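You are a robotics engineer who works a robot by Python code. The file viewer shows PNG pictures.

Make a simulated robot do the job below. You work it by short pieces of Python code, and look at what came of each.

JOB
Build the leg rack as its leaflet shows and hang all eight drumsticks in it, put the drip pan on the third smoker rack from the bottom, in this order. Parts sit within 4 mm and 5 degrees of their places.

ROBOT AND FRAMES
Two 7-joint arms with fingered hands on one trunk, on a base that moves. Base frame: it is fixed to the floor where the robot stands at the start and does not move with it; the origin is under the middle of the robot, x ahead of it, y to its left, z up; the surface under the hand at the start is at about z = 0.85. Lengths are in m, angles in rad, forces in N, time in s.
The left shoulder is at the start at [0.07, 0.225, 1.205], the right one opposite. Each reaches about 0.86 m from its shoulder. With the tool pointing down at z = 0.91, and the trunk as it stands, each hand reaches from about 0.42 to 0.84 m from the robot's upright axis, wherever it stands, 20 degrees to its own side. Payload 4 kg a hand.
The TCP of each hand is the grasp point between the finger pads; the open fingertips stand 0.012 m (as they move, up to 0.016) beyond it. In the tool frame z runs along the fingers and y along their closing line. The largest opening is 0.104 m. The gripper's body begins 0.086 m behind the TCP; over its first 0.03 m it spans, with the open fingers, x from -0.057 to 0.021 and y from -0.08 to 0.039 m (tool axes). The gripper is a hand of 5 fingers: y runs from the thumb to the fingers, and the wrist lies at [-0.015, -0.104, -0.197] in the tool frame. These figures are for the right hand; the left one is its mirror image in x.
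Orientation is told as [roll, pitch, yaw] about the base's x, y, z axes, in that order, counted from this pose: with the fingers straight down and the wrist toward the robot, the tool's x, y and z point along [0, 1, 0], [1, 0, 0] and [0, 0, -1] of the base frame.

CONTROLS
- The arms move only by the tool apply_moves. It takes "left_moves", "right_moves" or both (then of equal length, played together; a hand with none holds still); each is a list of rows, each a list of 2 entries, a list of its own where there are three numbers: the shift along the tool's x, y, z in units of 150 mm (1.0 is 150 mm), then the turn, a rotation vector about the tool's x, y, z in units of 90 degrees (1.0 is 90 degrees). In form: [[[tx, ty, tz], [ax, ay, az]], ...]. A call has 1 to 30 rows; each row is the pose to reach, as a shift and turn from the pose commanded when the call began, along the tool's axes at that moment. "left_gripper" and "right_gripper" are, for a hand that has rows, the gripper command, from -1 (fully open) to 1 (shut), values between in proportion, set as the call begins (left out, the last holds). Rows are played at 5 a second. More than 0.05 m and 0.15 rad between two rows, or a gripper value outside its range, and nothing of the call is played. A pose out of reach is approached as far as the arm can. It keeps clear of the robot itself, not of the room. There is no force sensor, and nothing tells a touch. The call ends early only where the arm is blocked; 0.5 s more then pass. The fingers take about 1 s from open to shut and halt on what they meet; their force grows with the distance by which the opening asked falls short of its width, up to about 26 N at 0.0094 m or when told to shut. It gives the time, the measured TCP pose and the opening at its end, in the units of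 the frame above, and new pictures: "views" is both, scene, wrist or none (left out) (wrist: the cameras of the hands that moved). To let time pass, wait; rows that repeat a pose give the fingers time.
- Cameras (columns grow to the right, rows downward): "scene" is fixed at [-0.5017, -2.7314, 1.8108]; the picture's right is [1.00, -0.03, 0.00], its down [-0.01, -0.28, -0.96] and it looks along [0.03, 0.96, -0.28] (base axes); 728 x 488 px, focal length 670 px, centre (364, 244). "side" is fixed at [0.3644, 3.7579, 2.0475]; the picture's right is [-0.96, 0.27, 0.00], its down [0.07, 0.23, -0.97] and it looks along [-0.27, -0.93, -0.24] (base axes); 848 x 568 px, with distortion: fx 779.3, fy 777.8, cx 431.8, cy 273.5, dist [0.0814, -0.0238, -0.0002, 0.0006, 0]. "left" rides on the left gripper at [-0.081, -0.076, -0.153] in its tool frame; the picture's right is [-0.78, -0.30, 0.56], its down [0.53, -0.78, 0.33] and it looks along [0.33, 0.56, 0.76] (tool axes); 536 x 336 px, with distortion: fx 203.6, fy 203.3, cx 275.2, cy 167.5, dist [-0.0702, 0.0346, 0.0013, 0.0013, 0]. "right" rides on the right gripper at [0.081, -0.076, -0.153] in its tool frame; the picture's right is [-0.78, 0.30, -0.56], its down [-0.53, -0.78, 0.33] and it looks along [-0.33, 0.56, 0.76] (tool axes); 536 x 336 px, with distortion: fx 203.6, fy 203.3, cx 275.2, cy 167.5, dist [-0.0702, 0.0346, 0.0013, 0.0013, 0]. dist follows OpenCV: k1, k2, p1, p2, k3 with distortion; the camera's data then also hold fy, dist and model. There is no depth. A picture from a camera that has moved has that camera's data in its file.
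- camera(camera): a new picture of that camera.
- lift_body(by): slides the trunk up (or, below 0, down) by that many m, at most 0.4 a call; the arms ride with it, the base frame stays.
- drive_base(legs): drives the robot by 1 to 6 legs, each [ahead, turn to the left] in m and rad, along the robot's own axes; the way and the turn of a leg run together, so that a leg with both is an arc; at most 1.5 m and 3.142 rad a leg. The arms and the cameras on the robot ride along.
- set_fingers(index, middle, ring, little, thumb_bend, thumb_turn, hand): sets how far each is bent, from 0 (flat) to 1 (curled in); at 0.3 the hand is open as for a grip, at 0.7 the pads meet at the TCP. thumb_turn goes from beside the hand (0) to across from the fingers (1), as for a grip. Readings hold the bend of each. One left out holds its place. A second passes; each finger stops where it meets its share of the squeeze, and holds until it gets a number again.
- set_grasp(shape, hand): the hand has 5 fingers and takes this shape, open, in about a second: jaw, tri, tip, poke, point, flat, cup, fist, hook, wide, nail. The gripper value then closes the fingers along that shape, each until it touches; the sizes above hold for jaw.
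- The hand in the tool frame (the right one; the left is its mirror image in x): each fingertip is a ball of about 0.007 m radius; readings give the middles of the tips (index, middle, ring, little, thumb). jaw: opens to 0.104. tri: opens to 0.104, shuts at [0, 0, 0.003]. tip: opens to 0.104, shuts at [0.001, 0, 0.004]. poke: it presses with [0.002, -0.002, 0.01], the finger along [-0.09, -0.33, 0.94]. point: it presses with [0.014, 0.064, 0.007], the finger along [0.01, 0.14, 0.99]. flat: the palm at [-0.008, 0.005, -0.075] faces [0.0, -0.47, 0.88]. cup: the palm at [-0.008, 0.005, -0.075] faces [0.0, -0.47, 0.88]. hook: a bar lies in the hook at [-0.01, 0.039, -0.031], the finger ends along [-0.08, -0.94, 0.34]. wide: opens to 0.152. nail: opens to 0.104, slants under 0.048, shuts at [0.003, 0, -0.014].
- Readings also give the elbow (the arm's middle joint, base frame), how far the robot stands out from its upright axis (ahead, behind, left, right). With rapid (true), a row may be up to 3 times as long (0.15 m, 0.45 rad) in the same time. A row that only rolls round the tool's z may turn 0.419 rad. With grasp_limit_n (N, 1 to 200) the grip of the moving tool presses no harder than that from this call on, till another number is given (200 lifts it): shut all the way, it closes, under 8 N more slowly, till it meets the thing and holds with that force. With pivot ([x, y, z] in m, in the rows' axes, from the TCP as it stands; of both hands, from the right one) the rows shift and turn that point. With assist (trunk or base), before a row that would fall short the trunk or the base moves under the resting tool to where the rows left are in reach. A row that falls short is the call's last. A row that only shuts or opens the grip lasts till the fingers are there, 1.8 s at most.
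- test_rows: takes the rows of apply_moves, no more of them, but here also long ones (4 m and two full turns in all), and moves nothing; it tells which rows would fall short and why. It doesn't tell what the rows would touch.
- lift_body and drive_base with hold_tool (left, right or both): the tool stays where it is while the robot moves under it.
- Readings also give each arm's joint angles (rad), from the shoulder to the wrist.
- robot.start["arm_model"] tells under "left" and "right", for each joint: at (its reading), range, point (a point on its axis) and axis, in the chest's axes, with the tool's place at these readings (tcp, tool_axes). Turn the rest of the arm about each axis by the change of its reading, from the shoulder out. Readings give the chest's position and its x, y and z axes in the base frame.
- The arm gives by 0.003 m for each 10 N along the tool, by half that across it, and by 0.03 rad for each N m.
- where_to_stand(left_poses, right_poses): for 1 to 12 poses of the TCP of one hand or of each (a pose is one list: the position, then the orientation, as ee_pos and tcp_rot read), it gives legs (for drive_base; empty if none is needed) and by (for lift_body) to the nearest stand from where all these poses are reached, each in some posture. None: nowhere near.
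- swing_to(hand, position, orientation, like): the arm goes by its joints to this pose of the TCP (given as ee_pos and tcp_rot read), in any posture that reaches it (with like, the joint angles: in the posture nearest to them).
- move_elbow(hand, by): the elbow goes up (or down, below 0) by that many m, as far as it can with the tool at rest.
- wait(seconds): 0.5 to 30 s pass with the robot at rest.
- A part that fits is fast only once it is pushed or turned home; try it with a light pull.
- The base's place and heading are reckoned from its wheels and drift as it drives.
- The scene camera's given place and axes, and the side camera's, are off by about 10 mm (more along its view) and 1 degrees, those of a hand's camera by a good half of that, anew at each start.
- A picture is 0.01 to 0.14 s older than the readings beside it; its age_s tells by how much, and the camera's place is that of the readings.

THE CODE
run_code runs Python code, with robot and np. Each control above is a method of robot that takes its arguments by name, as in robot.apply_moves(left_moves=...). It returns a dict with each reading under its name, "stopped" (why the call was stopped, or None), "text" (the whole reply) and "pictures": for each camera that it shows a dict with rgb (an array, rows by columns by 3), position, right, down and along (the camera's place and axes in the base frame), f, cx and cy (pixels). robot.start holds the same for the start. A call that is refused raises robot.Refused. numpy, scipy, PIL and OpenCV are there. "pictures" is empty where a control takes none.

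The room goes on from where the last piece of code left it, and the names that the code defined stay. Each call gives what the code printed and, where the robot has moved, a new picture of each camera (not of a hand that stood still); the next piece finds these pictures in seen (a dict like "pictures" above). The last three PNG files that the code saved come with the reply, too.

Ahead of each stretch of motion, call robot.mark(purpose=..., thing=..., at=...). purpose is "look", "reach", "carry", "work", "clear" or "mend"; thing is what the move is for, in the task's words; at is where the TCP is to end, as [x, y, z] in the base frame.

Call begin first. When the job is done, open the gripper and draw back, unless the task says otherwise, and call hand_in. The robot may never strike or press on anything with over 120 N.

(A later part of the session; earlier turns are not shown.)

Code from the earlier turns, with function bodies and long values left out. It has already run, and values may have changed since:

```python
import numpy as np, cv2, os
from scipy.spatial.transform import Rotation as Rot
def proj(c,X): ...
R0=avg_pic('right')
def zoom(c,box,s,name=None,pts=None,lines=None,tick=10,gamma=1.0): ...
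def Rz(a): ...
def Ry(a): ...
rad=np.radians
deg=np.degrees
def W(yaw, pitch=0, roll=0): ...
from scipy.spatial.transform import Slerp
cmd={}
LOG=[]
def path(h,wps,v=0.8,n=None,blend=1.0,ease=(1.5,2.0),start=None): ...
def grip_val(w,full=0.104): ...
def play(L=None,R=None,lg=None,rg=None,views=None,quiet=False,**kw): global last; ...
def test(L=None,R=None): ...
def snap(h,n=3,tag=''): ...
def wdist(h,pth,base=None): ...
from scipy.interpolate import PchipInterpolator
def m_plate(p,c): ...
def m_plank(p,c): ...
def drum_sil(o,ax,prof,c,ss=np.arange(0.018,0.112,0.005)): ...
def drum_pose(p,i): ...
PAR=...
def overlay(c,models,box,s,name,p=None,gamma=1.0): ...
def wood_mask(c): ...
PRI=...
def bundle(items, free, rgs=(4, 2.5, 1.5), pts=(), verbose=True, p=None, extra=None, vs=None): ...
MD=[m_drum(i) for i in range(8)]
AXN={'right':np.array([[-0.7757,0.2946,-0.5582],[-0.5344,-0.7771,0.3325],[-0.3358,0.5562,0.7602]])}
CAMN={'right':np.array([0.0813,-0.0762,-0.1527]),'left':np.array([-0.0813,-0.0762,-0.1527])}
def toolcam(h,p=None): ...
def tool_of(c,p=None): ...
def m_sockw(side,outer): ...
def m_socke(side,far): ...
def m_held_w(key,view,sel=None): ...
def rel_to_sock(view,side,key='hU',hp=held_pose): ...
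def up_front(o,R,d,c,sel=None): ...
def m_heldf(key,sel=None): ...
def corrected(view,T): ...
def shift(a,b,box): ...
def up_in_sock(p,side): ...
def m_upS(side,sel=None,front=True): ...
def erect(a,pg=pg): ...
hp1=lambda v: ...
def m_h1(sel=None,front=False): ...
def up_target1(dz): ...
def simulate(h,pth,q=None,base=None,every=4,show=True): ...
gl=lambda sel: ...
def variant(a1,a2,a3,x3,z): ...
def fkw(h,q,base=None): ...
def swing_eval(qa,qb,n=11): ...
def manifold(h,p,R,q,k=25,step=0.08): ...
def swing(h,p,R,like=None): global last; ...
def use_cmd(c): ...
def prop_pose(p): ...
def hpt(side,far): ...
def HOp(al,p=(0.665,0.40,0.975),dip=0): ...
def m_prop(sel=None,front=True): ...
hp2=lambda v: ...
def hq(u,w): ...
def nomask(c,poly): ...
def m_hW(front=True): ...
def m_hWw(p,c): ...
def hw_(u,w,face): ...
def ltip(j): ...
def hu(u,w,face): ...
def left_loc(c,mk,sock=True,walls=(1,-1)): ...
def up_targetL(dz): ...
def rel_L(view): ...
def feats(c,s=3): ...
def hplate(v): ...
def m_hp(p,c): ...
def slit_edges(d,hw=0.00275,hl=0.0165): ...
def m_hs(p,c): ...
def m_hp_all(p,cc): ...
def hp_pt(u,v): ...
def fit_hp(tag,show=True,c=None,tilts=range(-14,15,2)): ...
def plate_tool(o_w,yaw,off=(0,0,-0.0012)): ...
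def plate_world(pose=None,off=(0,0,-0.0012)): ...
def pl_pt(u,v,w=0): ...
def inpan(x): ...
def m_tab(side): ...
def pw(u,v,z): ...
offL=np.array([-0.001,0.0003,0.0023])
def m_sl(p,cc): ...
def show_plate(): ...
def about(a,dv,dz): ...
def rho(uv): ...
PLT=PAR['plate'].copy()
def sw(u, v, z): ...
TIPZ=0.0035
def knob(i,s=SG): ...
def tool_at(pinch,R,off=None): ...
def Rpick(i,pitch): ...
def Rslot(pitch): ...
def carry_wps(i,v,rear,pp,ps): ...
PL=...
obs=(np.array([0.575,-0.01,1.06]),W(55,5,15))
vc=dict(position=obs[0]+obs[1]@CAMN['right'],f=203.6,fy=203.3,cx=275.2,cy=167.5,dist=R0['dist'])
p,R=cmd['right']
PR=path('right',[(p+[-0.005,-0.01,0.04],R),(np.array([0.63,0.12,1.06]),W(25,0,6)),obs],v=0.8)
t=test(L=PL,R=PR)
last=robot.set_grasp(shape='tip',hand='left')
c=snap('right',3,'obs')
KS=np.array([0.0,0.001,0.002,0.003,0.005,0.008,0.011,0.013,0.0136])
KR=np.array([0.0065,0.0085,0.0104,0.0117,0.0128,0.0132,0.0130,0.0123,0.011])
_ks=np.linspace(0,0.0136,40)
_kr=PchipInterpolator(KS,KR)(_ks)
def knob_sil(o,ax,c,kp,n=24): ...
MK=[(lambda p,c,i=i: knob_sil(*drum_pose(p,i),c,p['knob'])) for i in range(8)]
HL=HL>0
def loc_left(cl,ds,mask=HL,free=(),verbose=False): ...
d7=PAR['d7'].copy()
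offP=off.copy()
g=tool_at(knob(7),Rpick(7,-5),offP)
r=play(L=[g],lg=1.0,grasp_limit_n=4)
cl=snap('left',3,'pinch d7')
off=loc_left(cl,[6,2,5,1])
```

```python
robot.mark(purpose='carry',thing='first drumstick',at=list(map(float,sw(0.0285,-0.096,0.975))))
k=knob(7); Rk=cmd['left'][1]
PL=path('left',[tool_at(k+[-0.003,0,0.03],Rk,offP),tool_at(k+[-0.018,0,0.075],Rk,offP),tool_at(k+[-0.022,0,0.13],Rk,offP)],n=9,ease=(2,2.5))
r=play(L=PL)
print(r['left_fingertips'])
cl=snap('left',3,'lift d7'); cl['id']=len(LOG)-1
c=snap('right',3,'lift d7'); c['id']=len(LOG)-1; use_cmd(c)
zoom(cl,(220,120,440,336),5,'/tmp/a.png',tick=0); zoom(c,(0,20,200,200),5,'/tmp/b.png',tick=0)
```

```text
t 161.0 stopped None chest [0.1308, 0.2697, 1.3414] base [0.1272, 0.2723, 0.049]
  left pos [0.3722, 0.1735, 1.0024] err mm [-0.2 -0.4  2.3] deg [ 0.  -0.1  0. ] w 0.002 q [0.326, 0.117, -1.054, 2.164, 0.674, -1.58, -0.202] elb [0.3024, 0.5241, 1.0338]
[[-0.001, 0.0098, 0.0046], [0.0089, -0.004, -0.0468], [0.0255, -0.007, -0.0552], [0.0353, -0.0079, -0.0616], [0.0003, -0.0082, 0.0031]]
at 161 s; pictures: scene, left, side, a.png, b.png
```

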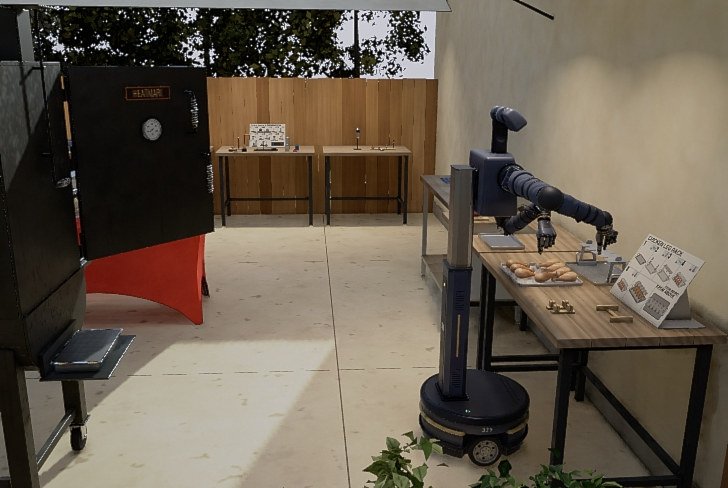

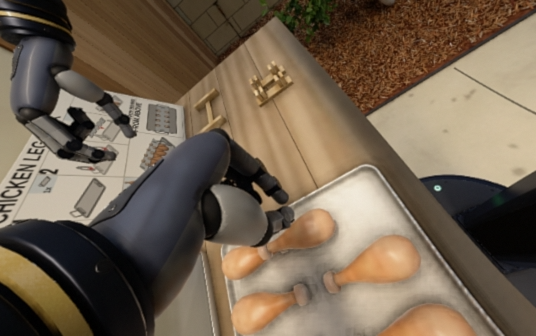

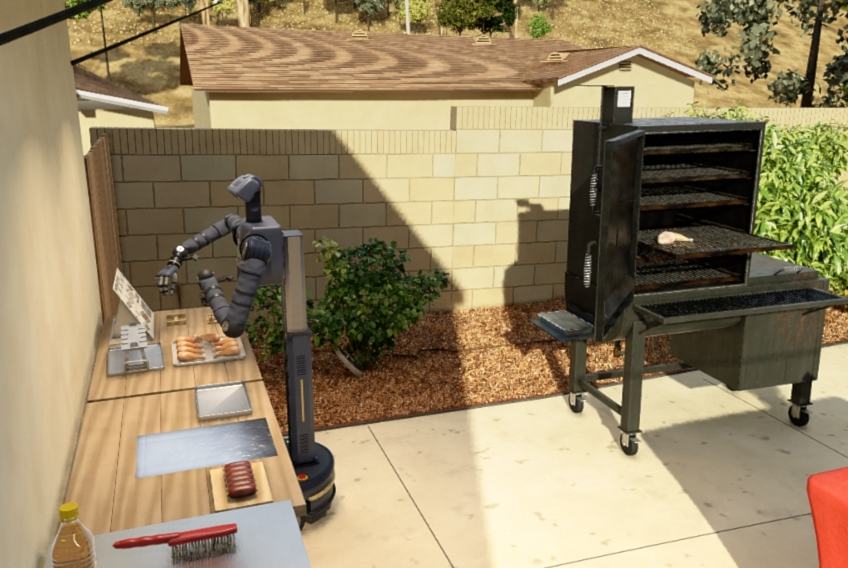

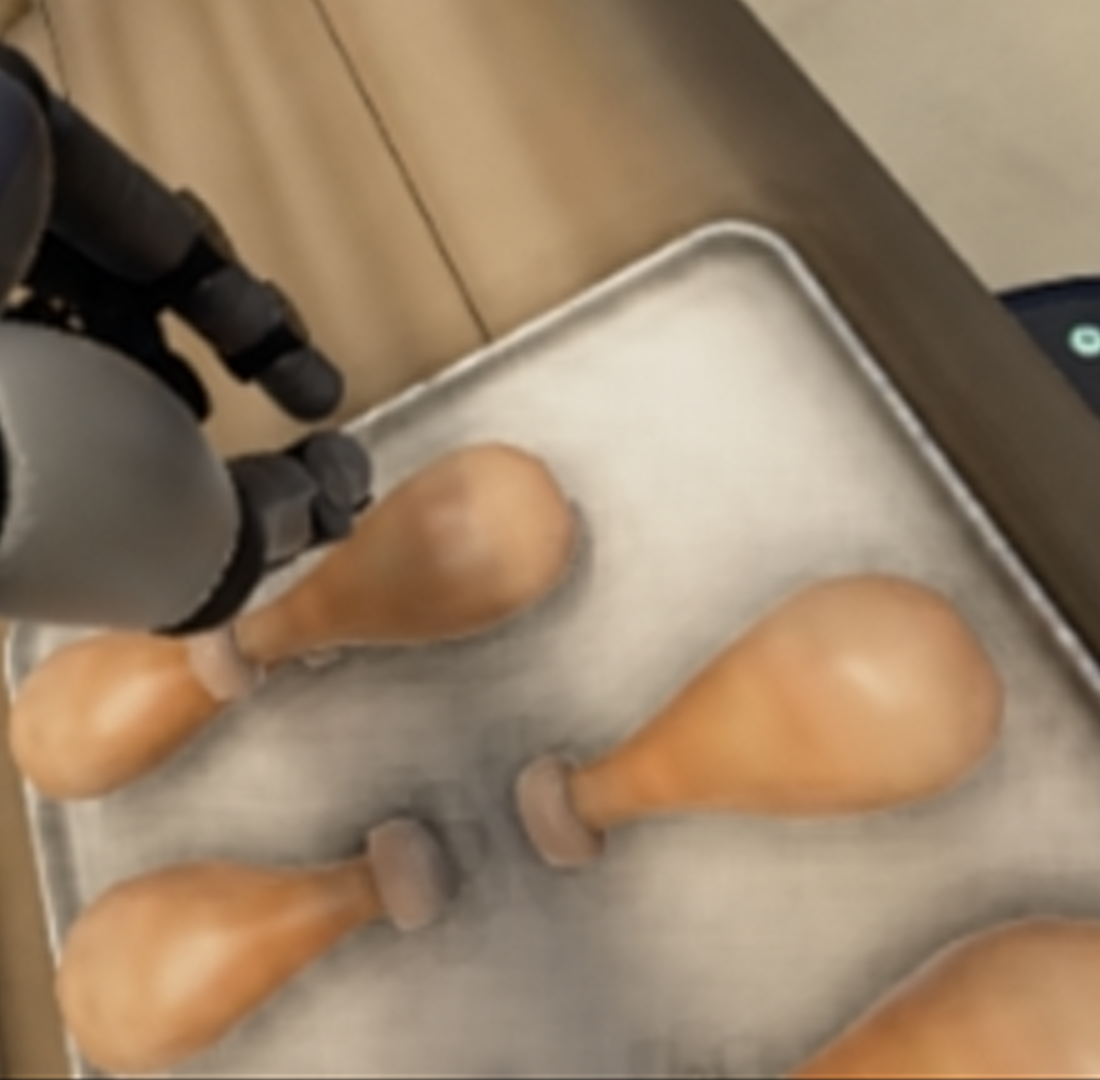

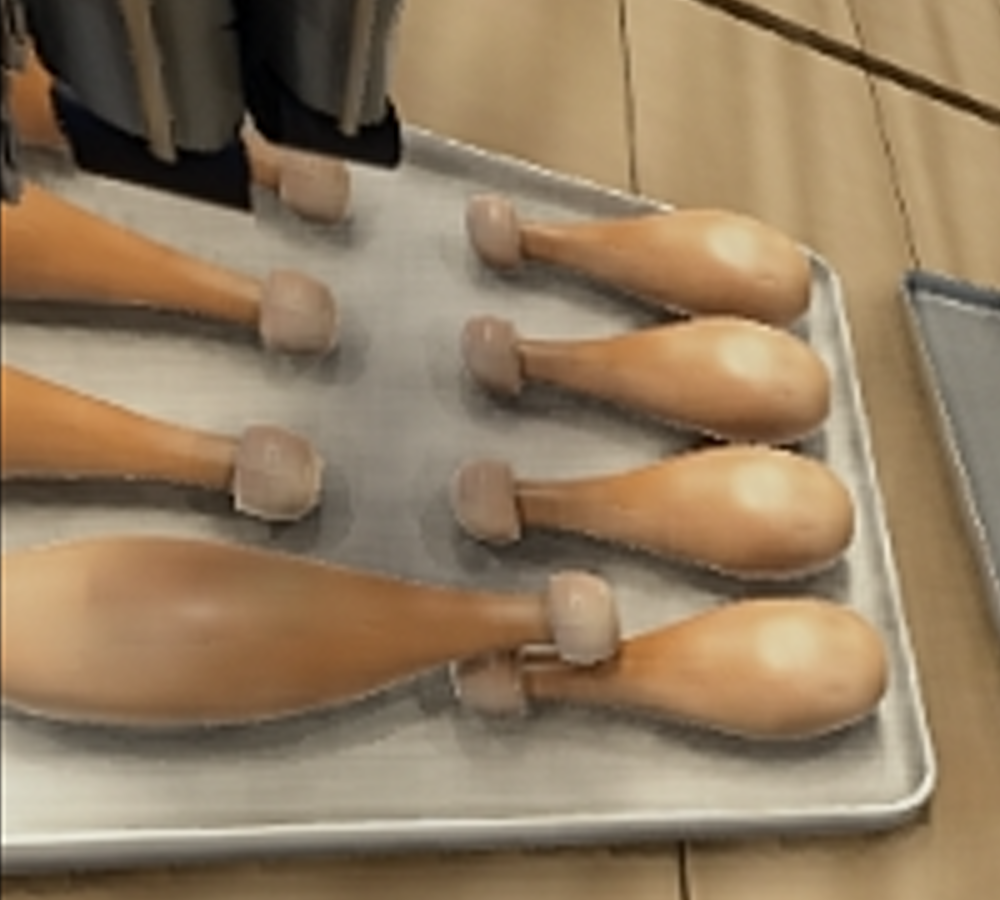

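```python
def free_pose(v):
    x,y,z,yaw,inc=v; a=np.array([np.cos(yaw)*np.cos(inc),np.sin(yaw)*np.cos(inc),np.sin(inc)]); return np.array([x,y,z])-0.09*a,a
_drum_pose0=drum_pose
def drum_pose(p,i):
    return free_pose(p['e%d'%i]) if 'e%d'%i in p else _drum_pose0(p,i)
PAR['e7']=np.array([0.378,0.178,0.882,3.2,0.0])
HLc=np.ones((336,536),np.uint8); cv2.fillPoly(HLc,[np.array([(0,215),(85,218),(160,150),(205,124),(232,126),(262,145),(292,192),(290,204),(297,222),(275,243),(258,250),(228,248),(205,248),(195,275),(158,322),(158,336),(0,336)])],0); HLc=HLc>0
off=loc_left(cl,[6,2,5],HLc)
RM=np.ones((336,536),bool); RM[:62,:85]=False; RM[120:,255:]=False
vr='v%d'%c['id']
itR=[(c,m_plank,'g','dark',2.5,0.5,wood_mask(c)&RM)]+[(c,MD[i],'rb','in',4,0.8,RM) for i in (0,1,2,5,6)]+[(c,MK[i],'rb','in',2,0.8,RM) for i in (0,1,2,5,6)]
bundle(itR,[vr],rgs=(4,2),verbose=True,vs=np.array([.002]*3+[.003]*3)); print((tool_of(c)[0]-c['cmd'][0])*1000)
def dpt(i,s): return lambda p: drum_pose(p,i)[0]+s*drum_pose(p,i)[1]
bundle([],['e7'],rgs=(1,1),pts=[(cl,dpt(7,0.007),(264,252),1),(c,dpt(7,0.007),(116.5,143),1),(cl,dpt(7,0.092),(316,227),2),(c,dpt(7,0.092),(24,145.5),3)])
bundle([(x,m,'rb','in',t,0.8,mk) for x,mk in ((cl,HLc),(c,RM)) for m,t in ((MD[7],4),(MK[7],2))],['e7'],rgs=(4,2))
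d3=PAR['d3'].copy(); bundle([(x,m,'rb','in',t,0.8,mk) for x,mk in ((cl,HLc),(c,RM)) for m,t in ((MD[3],4),)],['d3'],rgs=(3,2)); print(PAR['d3']-d3)
overlay(cl,MD+MK,(210,170,440,336),5,'/tmp/a.png'); overlay(c,MD+MK+[m_plate],(0,20,320,200),4,'/tmp/b.png')
```

```text
fit-cmd [-0.2  1.9  0.6] [ 0.01 -0.   -0.09]
{84: (267, 0.32)} []
v84 [-0.0011 -0.002  -0.0014 -0.0007  0.0005 -0.0024] sd [0.8 0.7 0.6 1.5 1.6 1.1]
[-1.9877  1.8803  0.1764]
{} [array([ 0.8, -0.3]), array([ 0.3, -0.1]), array([-0.5, -1. ]), array([ 1.7, -6.3])]
e7 [ 0.3802  0.1776  0.889   3.2076 -0.0405] sd [ 0.9  2.3  3.6 29.  41.3]
{83: (32, 0.39), 84: (49, 0.46)} []
e7 [ 0.3822  0.175   0.8797  3.2256 -0.1731] sd [ 0.3  0.2  0.4  6.1 10. ]
{83: (23, 0.27), 84: (35, 0.39)} []
d3 [0.5222 0.1804 0.065 ] sd [0.7 0.3 8.4]
[0.0006 0.0003 0.0289]
at 161 s; pictures: a.png, b.png
```

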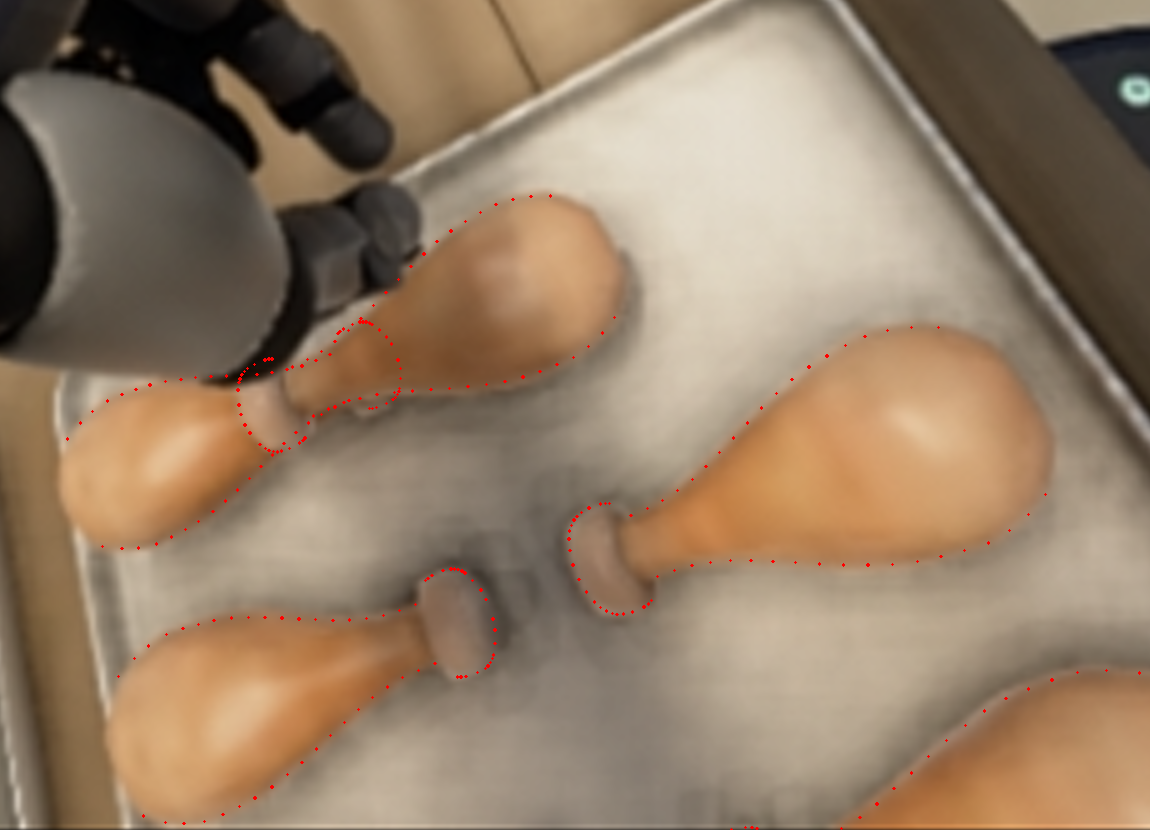

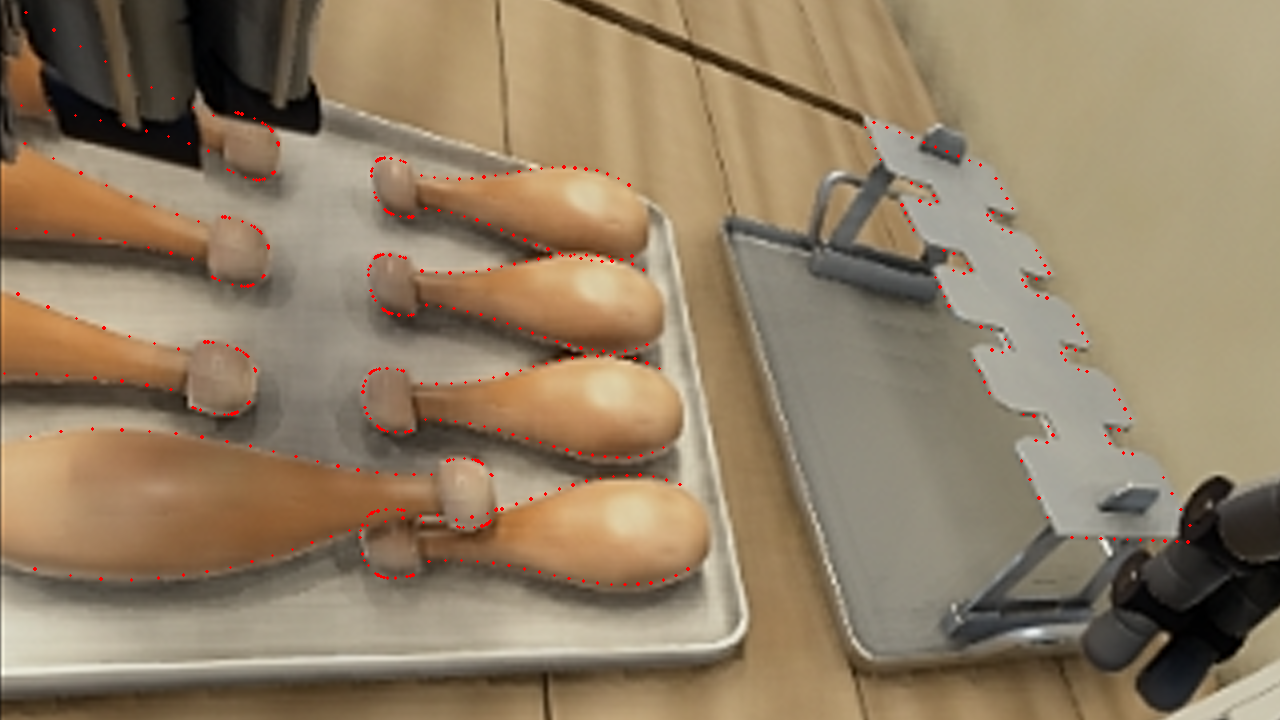

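```python
SM=0.088
def meat_grip(i,beta=0,off=None,s=SM,deep=0.002):
    o,a=drum_pose(PAR,i); sg=1 if a[0]<0 else -1   # near row: knob along +x of the tool
    x=-a*sg; y=np.cross([0,0,-1.],x); y/=np.linalg.norm(y); R=np.c_[x,y,np.cross(x,y)]
    R=R@Ry(rad(beta)); m=o+s*a
    return (m+R[:,2]*deep-R@[0,0,TIPZ]-(offL if off is None else off),R), R.T@a
g,a_t=meat_grip(7,0,np.array([-0.5,1.0,1.5])*1e-3); print(g[0],g[1].round(2),a_t, W(-90,10).round(2))
HK=np.array([0.575,0.27,1.11])     # where the knob is handed over
def left_H(az,a_t):
    R=Rz(rad(az))@W(-90,90); m=HK-[0,0,SM-0.0095]; return (m-R@[0,0,TIPZ-0.002]-offL,R)
# crude left hand: spheres in the tool frame
HS=[((-0.081,-0.076,-0.153),0.028),((0.015,-0.104,-0.197),0.05),((0.015,-0.05,-0.13),0.045),((0.015,-0.02,-0.095),0.042),((0.045,0.03,-0.045),0.013),((0.046,0.025,-0.075),0.013),((-0.005,-0.05,-0.06),0.02),((0,0.05,-0.04),0.018)]
def hand_clear(P,ds,h='left'):
    sp=[(drum_pose(PAR,i)[0]+s*drum_pose(PAR,i)[1],r) for i in ds for s,r in ((0.007,0.014),(0.05,0.014),(0.07,0.02),(0.092,0.024))]
    out=[]
    for p,R in P:
        d=min(min(np.linalg.norm(p+R@(np.array(x)*([1,1,1] if h=='left' else [-1,1,1]))-c_)-r-r2 for c_,r2 in sp) for x,r in HS); out.append(d)
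    return (np.array(out)*1000).round(0)
for az in (0,-20):
    H=left_H(az,a_t); up=(g[0]+[0.01,0.005,0.07],Slerp([0,1],Rot.from_matrix([g[1],H[1]]))([0.12]).as_matrix()[0])
    P=path('left',[(g[0]+[0,0,0.04],g[1]),g]); P2=path('left',[up,(H[0]+[-0.04,-0.01,0.01],Slerp([0,1],Rot.from_matrix([g[1],H[1]]))([0.75]).as_matrix()[0]),H],start=g)
    print(az,len(P2),hand_clear(P2,range(7)),wdist('left',P2).round(2)); simulate('left',P+P2,every=5)
RK=Rz(PLT[3])@W(55,10)
wait_R=(HK+[0,0,0.045]-RK@[0,0,TIPZ],RK)
P=path('right',[wait_R,(HK-RK@[0,0,TIPZ],RK)])
q=simulate('right',P,every=5); 
for v in (-0.096,0.096):
    P=path('right',[(sw(0.082,v,1.11),RK),(sw(0.082,v,1.0),RK),(sw(0.0285,v,0.978),RK)],start=(HK,RK)); print(v,wdist('right',P).max()); simulate('right',P,q=q,every=5)
```

```text
[0.3844 0.1741 0.8801] [[ 0.98  0.08  0.17]
 [ 0.08 -1.    0.01]
 [ 0.17  0.   -0.99]] [-1. -0. -0.] [[ 0.98  0.    0.17]
 [ 0.   -1.    0.  ]
 [ 0.17  0.   -0.98]]
0 14 [ 43.  74.  97. 111. 116. 114. 105.  97.  93.  88.  78.  63.  49.  43.] [0.37 0.35 0.33 0.32 0.31 0.3  0.3  0.3  0.3  0.31 0.33 0.35 0.37 0.37]
0 [ 0.31  0.14 -1.08  2.16  0.62 -1.54 -0.22] dq 0.05 e 0.0 elb [0.3  0.53 1.03]
5 [ 0.18  0.25 -1.23  2.03  0.25 -1.17 -0.31] dq 0.04 e 0.0 elb [0.25 0.56 1.02]
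10 [ 0.26  0.37 -1.28  2.29 -0.15 -1.16 -0.39] dq 0.08 e 0.0 elb [0.27 0.6  1.04]
15 [ 0.24  0.55 -1.22  2.2  -0.66 -0.71 -0.34] dq 0.15 e 0.0 elb [0.26 0.66 1.06]
18 [ 0.12  0.51 -1.08  2.03 -1.13 -0.44 -0.12] dq 0.08 e 0.0 elb [0.23 0.65 1.05]
-20 14 [ 43.  74.  97. 111. 116. 107. 101.  99.  99.  94.  81.  58.  37.  30.] [0.37 0.34 0.32 0.31 0.31 0.3  0.3  0.3  0.31 0.32 0.34 0.36 0.38 0.39]
0 [ 0.31  0.14 -1.08  2.16  0.62 -1.54 -0.22] dq 0.05 e 0.0 elb [0.3  0.53 1.03]
5 [ 0.18  0.25 -1.23  2.03  0.26 -1.16 -0.31] dq 0.04 e 0.0 elb [0.25 0.56 1.02]
10 [ 0.29  0.47 -1.24  2.29  0.04 -0.96 -0.49] dq 0.1 e 0.0 elb [0.28 0.64 1.05]
15 [ 0.29  0.69 -1.13  2.17 -0.23 -0.3  -0.61] dq 0.16 e 0.0 elb [0.26 0.7  1.09]
18 [ 0.17  0.63 -0.97  1.98 -0.4   0.05 -0.68] dq 0.05 e 0.0 elb [0.24 0.68 1.07]
0 [ 1.18  1.54 -1.56  2.03  2.17 -0.53 -0.93] dq 0.1 e 0.0 elb [ 0.26 -0.28  1.33]
5 [ 1.39  1.07 -1.5   2.31  1.11 -0.83  0.37] dq 0.16 e 0.0 elb [ 0.4  -0.22  1.31]
9 [ 1.39  0.72 -1.53  2.24  0.89 -1.03  0.61] dq 0.03 e 0.0 elb [ 0.48 -0.14  1.3 ]
-0.096 0.5324227937153065
0 [ 1.39  0.73 -1.53  2.19  0.91 -0.99  0.57] dq 0.04 e 0.0 elb [ 0.48 -0.14  1.3 ]
5 [ 1.44  0.62 -1.53  1.47  1.46 -0.77 -0.19] dq 0.17 e 0.0 elb [ 0.5  -0.11  1.31]
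10 [ 1.24  0.65 -1.62  1.49  1.26 -0.55 -0.12] dq 0.04 e 0.0 elb [ 0.48 -0.12  1.25]
0.096 0.572267755529293
0 [ 1.39  0.69 -1.53  2.19  0.89 -1.01  0.6 ] dq 0.05 e 0.0 elb [ 0.48 -0.13  1.29]
5 [ 1.44  0.27 -1.53  1.41  1.17 -0.85  0.2 ] dq 0.18 e 0.0 elb [ 0.54 -0.    1.3 ]
10 [ 1.25  0.16 -1.62  1.22  1.   -0.65  0.22] dq 0.13 e 0.0 elb [0.52 0.03 1.24]
11 [ 1.24  0.17 -1.63  1.26  0.96 -0.66  0.27] dq 0.04 e 0.0 elb [0.52 0.03 1.23]
at 161 s; pictures: none, as the robot has not moved
```

```python
offP=np.array([-0.5,1.0,1.8])*1e-3
g,a_t=meat_grip(7,0,offP)
robot.mark(purpose='mend',thing='first drumstick',at=list(map(float,g[0])))
last=robot.set_grasp(shape='tri',hand='left')
r=play(L=path('left',[(g[0]+[0,0,0.045],g[1]),g],n=7,ease=(1.5,3)),lg=grip_val(0.06),grasp_limit_n=9,quiet=True)
print(r['left_fingertips'])
r=play(L=[g],lg=1.0)
print(r['left_fingertips'])
cl=snap('left',3,'grip d7'); cl['id']=len(LOG)-1
c=snap('right',3,'grip d7'); c['id']=len(LOG)-1; use_cmd(c)
zoom(cl,(200,120,420,300),5,'/tmp/a.png',tick=0); zoom(c,(0,60,200,200),5,'/tmp/b.png',tick=0)
```

```text
[[-0.0087, 0.0371, 0.004], [0.0091, 0.0368, 0.0044], [0.0255, -0.007, -0.0552], [0.0353, -0.0079, -0.0616], [-0.0003, -0.0375, 0.0029]]
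t 165.8 stopped None chest [0.1308, 0.2699, 1.3414] base [0.1272, 0.2723, 0.049]
  left pos [0.3838, 0.173, 0.8823] err mm [-0.6 -1.1  2.5] deg [-0.   0.2 -0.1] w 0.0417 q [0.188, 0.246, -1.232, 1.988, 0.284, -1.145, -0.305] elb [0.2562, 0.562, 1.0232]
[[-0.0088, 0.0267, 0.0047], [0.0093, 0.0278, 0.0038], [0.025, -0.0077, -0.057], [0.036, -0.0075, -0.0628], [-0.0002, -0.0301, 0.0024]]
at 166 s; pictures: scene, left, side, a.png, b.png
```

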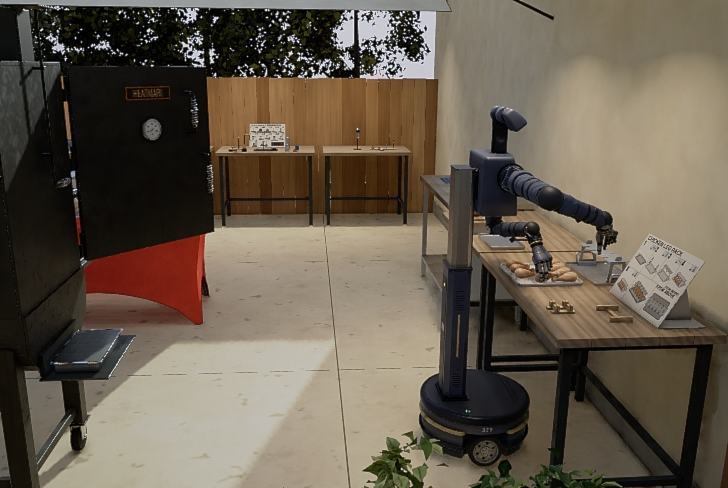

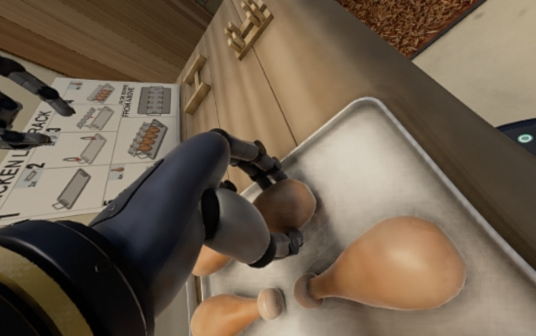

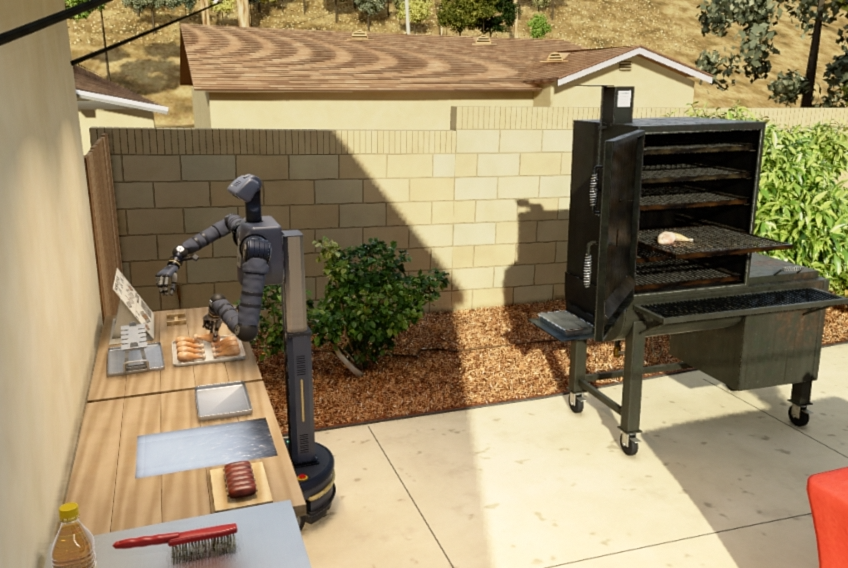

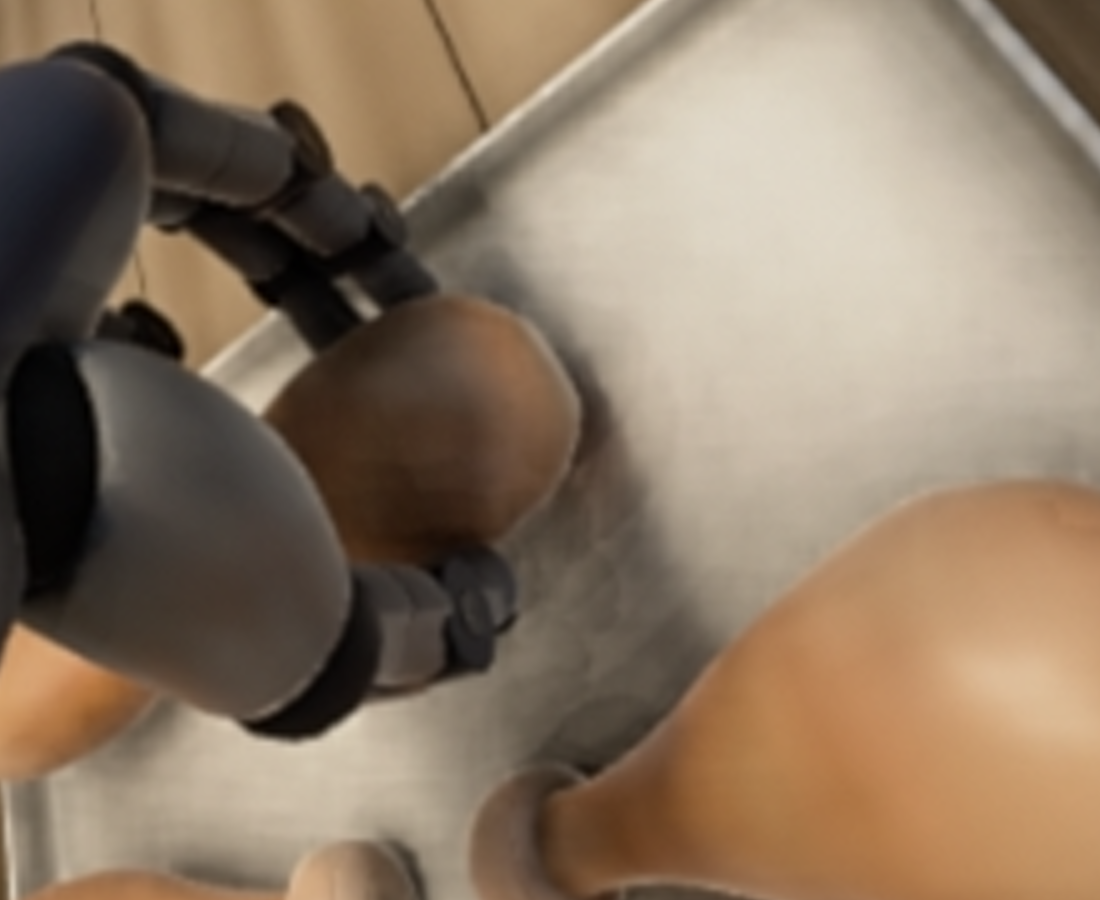

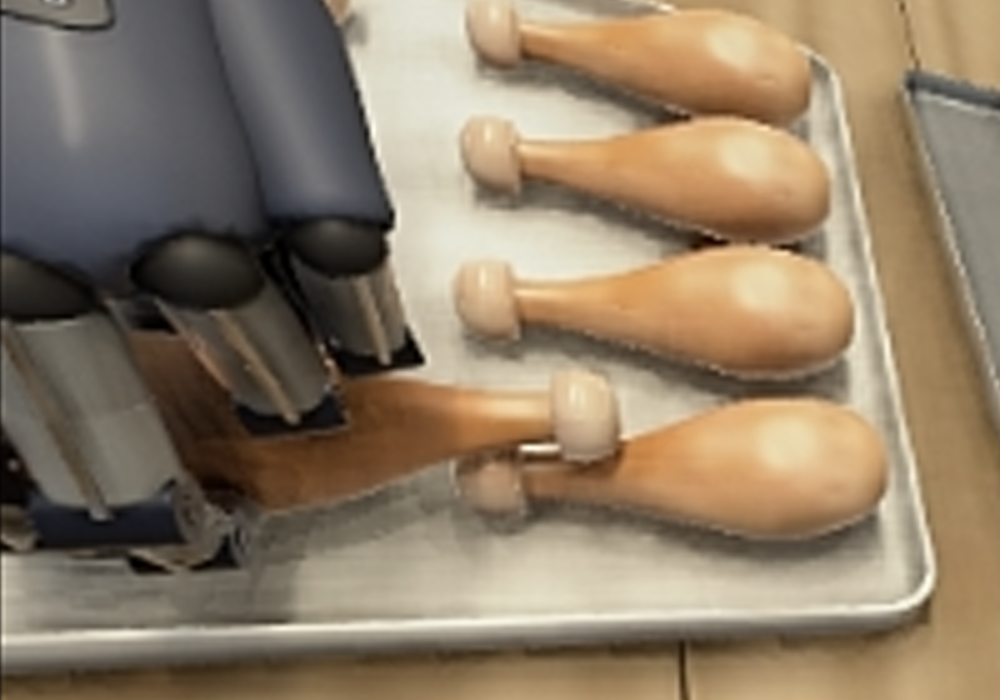

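```python
robot.mark(purpose='carry',thing='first drumstick',at=list(map(float,left_H(0,a_t)[0])))
r=play(L=path('left',[(g[0]+[0,0,0.03],g[1])],n=4,ease=(2,2)))
print(r['left_fingertips'])
cl=snap('left',3,'lift d7b'); cl['id']=len(LOG)-1
c=snap('right',3,'lift d7b'); c['id']=len(LOG)-1; use_cmd(c); PAR['v%d'%c['id']]=PAR[vr].copy()
PAR['e7']=PAR['e7']+[0,0,0.03,0,0]
overlay(cl,[MD[7]],(200,120,420,300),5,'/tmp/a.png'); overlay(c,[MD[7],MK[7]],(0,60,200,200),5,'/tmp/b.png')
```

```text
t 167.0 stopped None chest [0.131, 0.2698, 1.3414] base [0.1272, 0.2723, 0.049]
  left pos [0.3824, 0.1732, 0.9115] err mm [-2.  -0.9  1.7] deg [-0.1  0.2 -0.2] w 0.0398 q [0.208, 0.236, -1.222, 2.07, 0.295, -1.241, -0.283] elb [0.2627, 0.5596, 1.0228]
[[-0.0088, 0.0267, 0.0047], [0.009, 0.0271, 0.0043], [0.0252, -0.0056, -0.0648], [0.037, -0.0058, -0.0698], [-0.0002, -0.0301, 0.0024]]
at 167 s; pictures: scene, left, side, a.png, b.png
```

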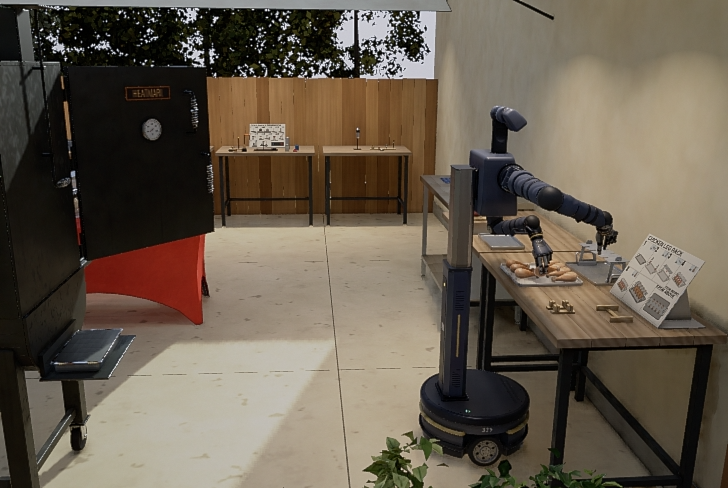

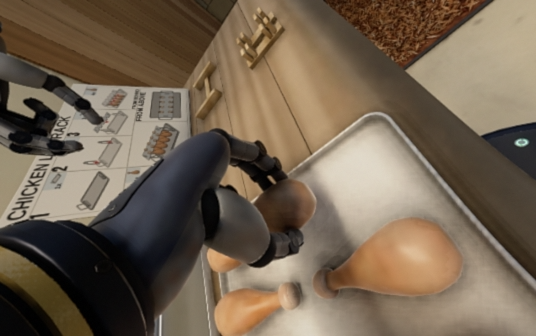

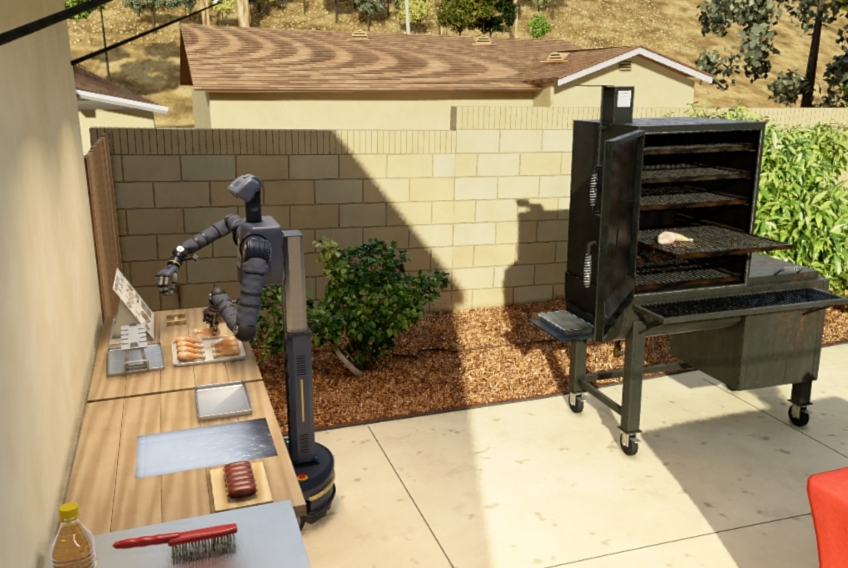

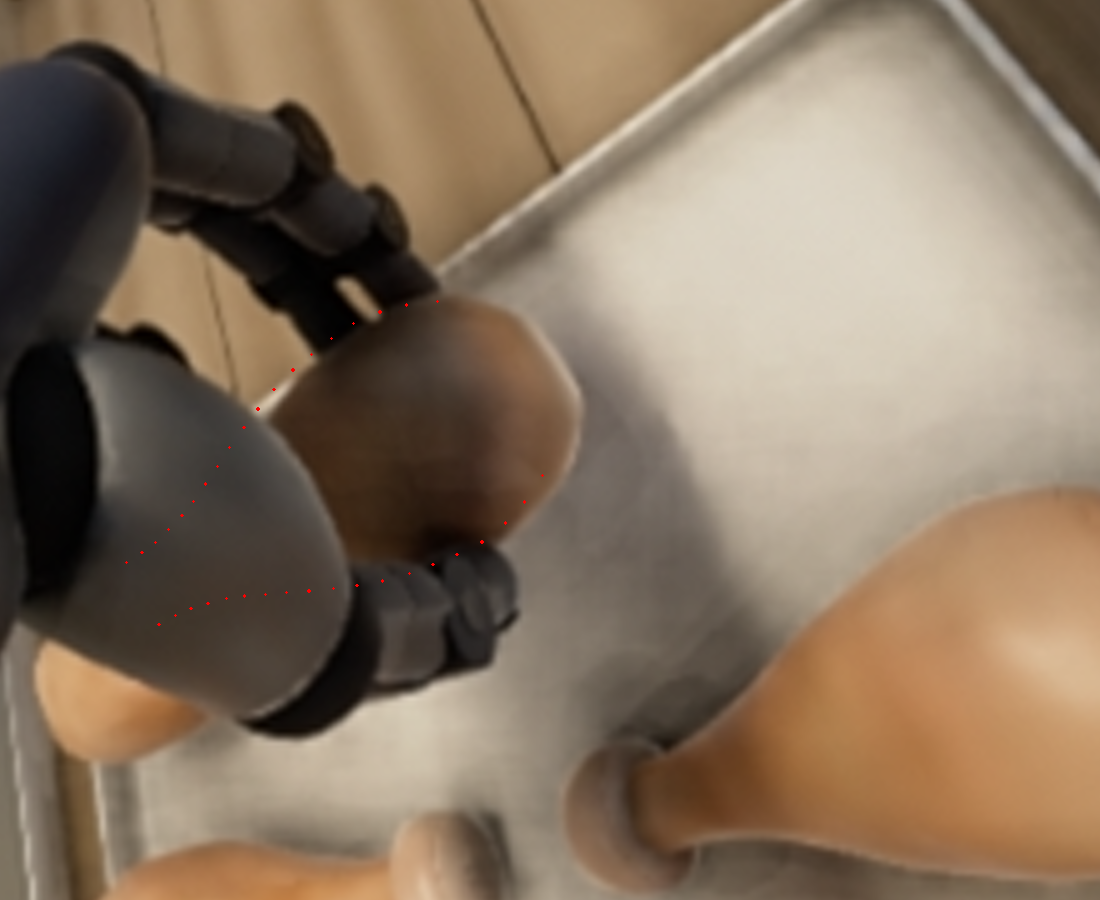

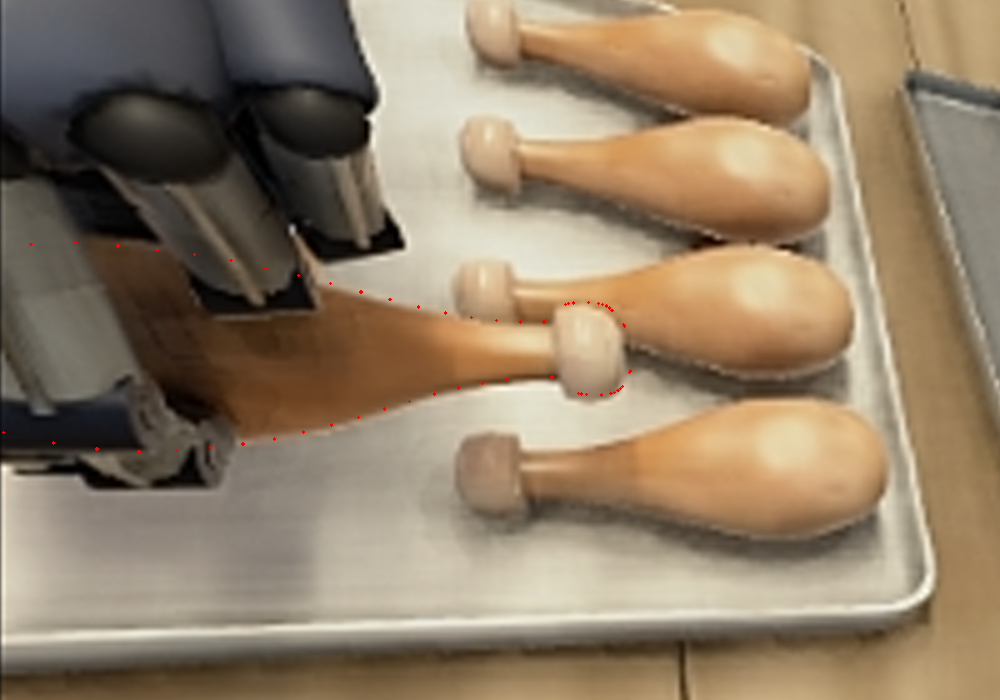

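```python
def mixR(A,B,t): return Slerp([0,1],Rot.from_matrix([A,B]))([t]).as_matrix()[0]
H=left_H(0,a_t); p,R=cmd['left']
PL=path('left',[(p+[0.012,0.008,0.045],mixR(R,H[1],0.15)),(H[0]+[-0.04,-0.01,0.005],mixR(R,H[1],0.75)),H],v=0.75,ease=(2,3))
RK=Rz(PLT[3])@W(55,8)
wait_R=(HK+[0,0,0.04]-RK@[0,0,TIPZ],RK)
PR=path('right',[(np.array([0.585,0.07,1.15]),mixR(cmd['right'][1],RK,0.5)),wait_R],n=len(PL))
print(len(PL),hand_clear(PL,range(7)))
t=test(L=PL,R=PR); print(t[:60]); assert 'every row' in t
r=play(L=PL,R=PR,rg=grip_val(0.044))
print(r['left_fingertips'],r['right_fingertips'])
cl=snap('left',3,'HO d7'); cl['id']=len(LOG)-1
c=snap('right',3,'HO d7'); c['id']=len(LOG)-1; use_cmd(c)
# the upright drumstick: knob end (x,y,z) and the lean of its axis
PAR['up']=np.array([HK[0],HK[1],HK[2]+0.0095,0,0.])
def up_pose(p,k='up'):
    v=p[k]; a=np.array([v[3],v[4],-1.]); return np.array(v[:3]),a/np.linalg.norm(a)
m_up=lambda p,cc: drum_sil(*up_pose(p),p['prof'],cc)
m_upk=lambda p,cc: knob_sil(*up_pose(p),cc,p['knob'])
overlay(c,[m_up,m_upk],(150,120,370,336),5,'/tmp/a.png'); overlay(cl,[m_up,m_upk],(120,100,380,320),4,'/tmp/b.png')
```

```text
15 [ 63.  78.  94. 107. 115. 116. 105.  96.  90.  86.  79.  69.  56.  47.  43.]
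every row is in reach
left fingertips at the last pose, as n
t 170.5 stopped None chest [0.1308, 0.2695, 1.3418] base [0.1272, 0.2723, 0.049]
  left pos [0.5743, 0.2698, 1.0318] err mm [-0.2  0.1  2.6] deg [-0.1 -0.2 -0.1] w 0.0401 q [0.136, 0.52, -1.098, 2.032, -1.129, -0.456, -0.101] elb [0.2314, 0.6477, 1.0484]
  right pos [0.5747, 0.2695, 1.1518] err mm [ 0.2 -0.5 -1.7] deg [ 0.  -0.1 -0.1] w 0.0438 q [1.508, 0.719, -1.506, 2.227, 1.061, -1.049, 0.595] elb [0.487, -0.14, 1.3301]
[[-0.0088, 0.0267, 0.0047], [0.009, 0.0271, 0.0043], [0.0247, -0.0056, -0.0662], [0.0367, -0.0059, -0.0712], [-0.0011, -0.0294, 0.0024]] [[0.0087, 0.0293, 0.0042], [-0.0096, 0.0291, 0.0042], [-0.0257, -0.0079, -0.0564], [-0.0361, -0.0074, -0.0628], [-0.0001, -0.0295, 0.0035]]
at 170 s; pictures: scene, right, left, side, a.png, b.png
```

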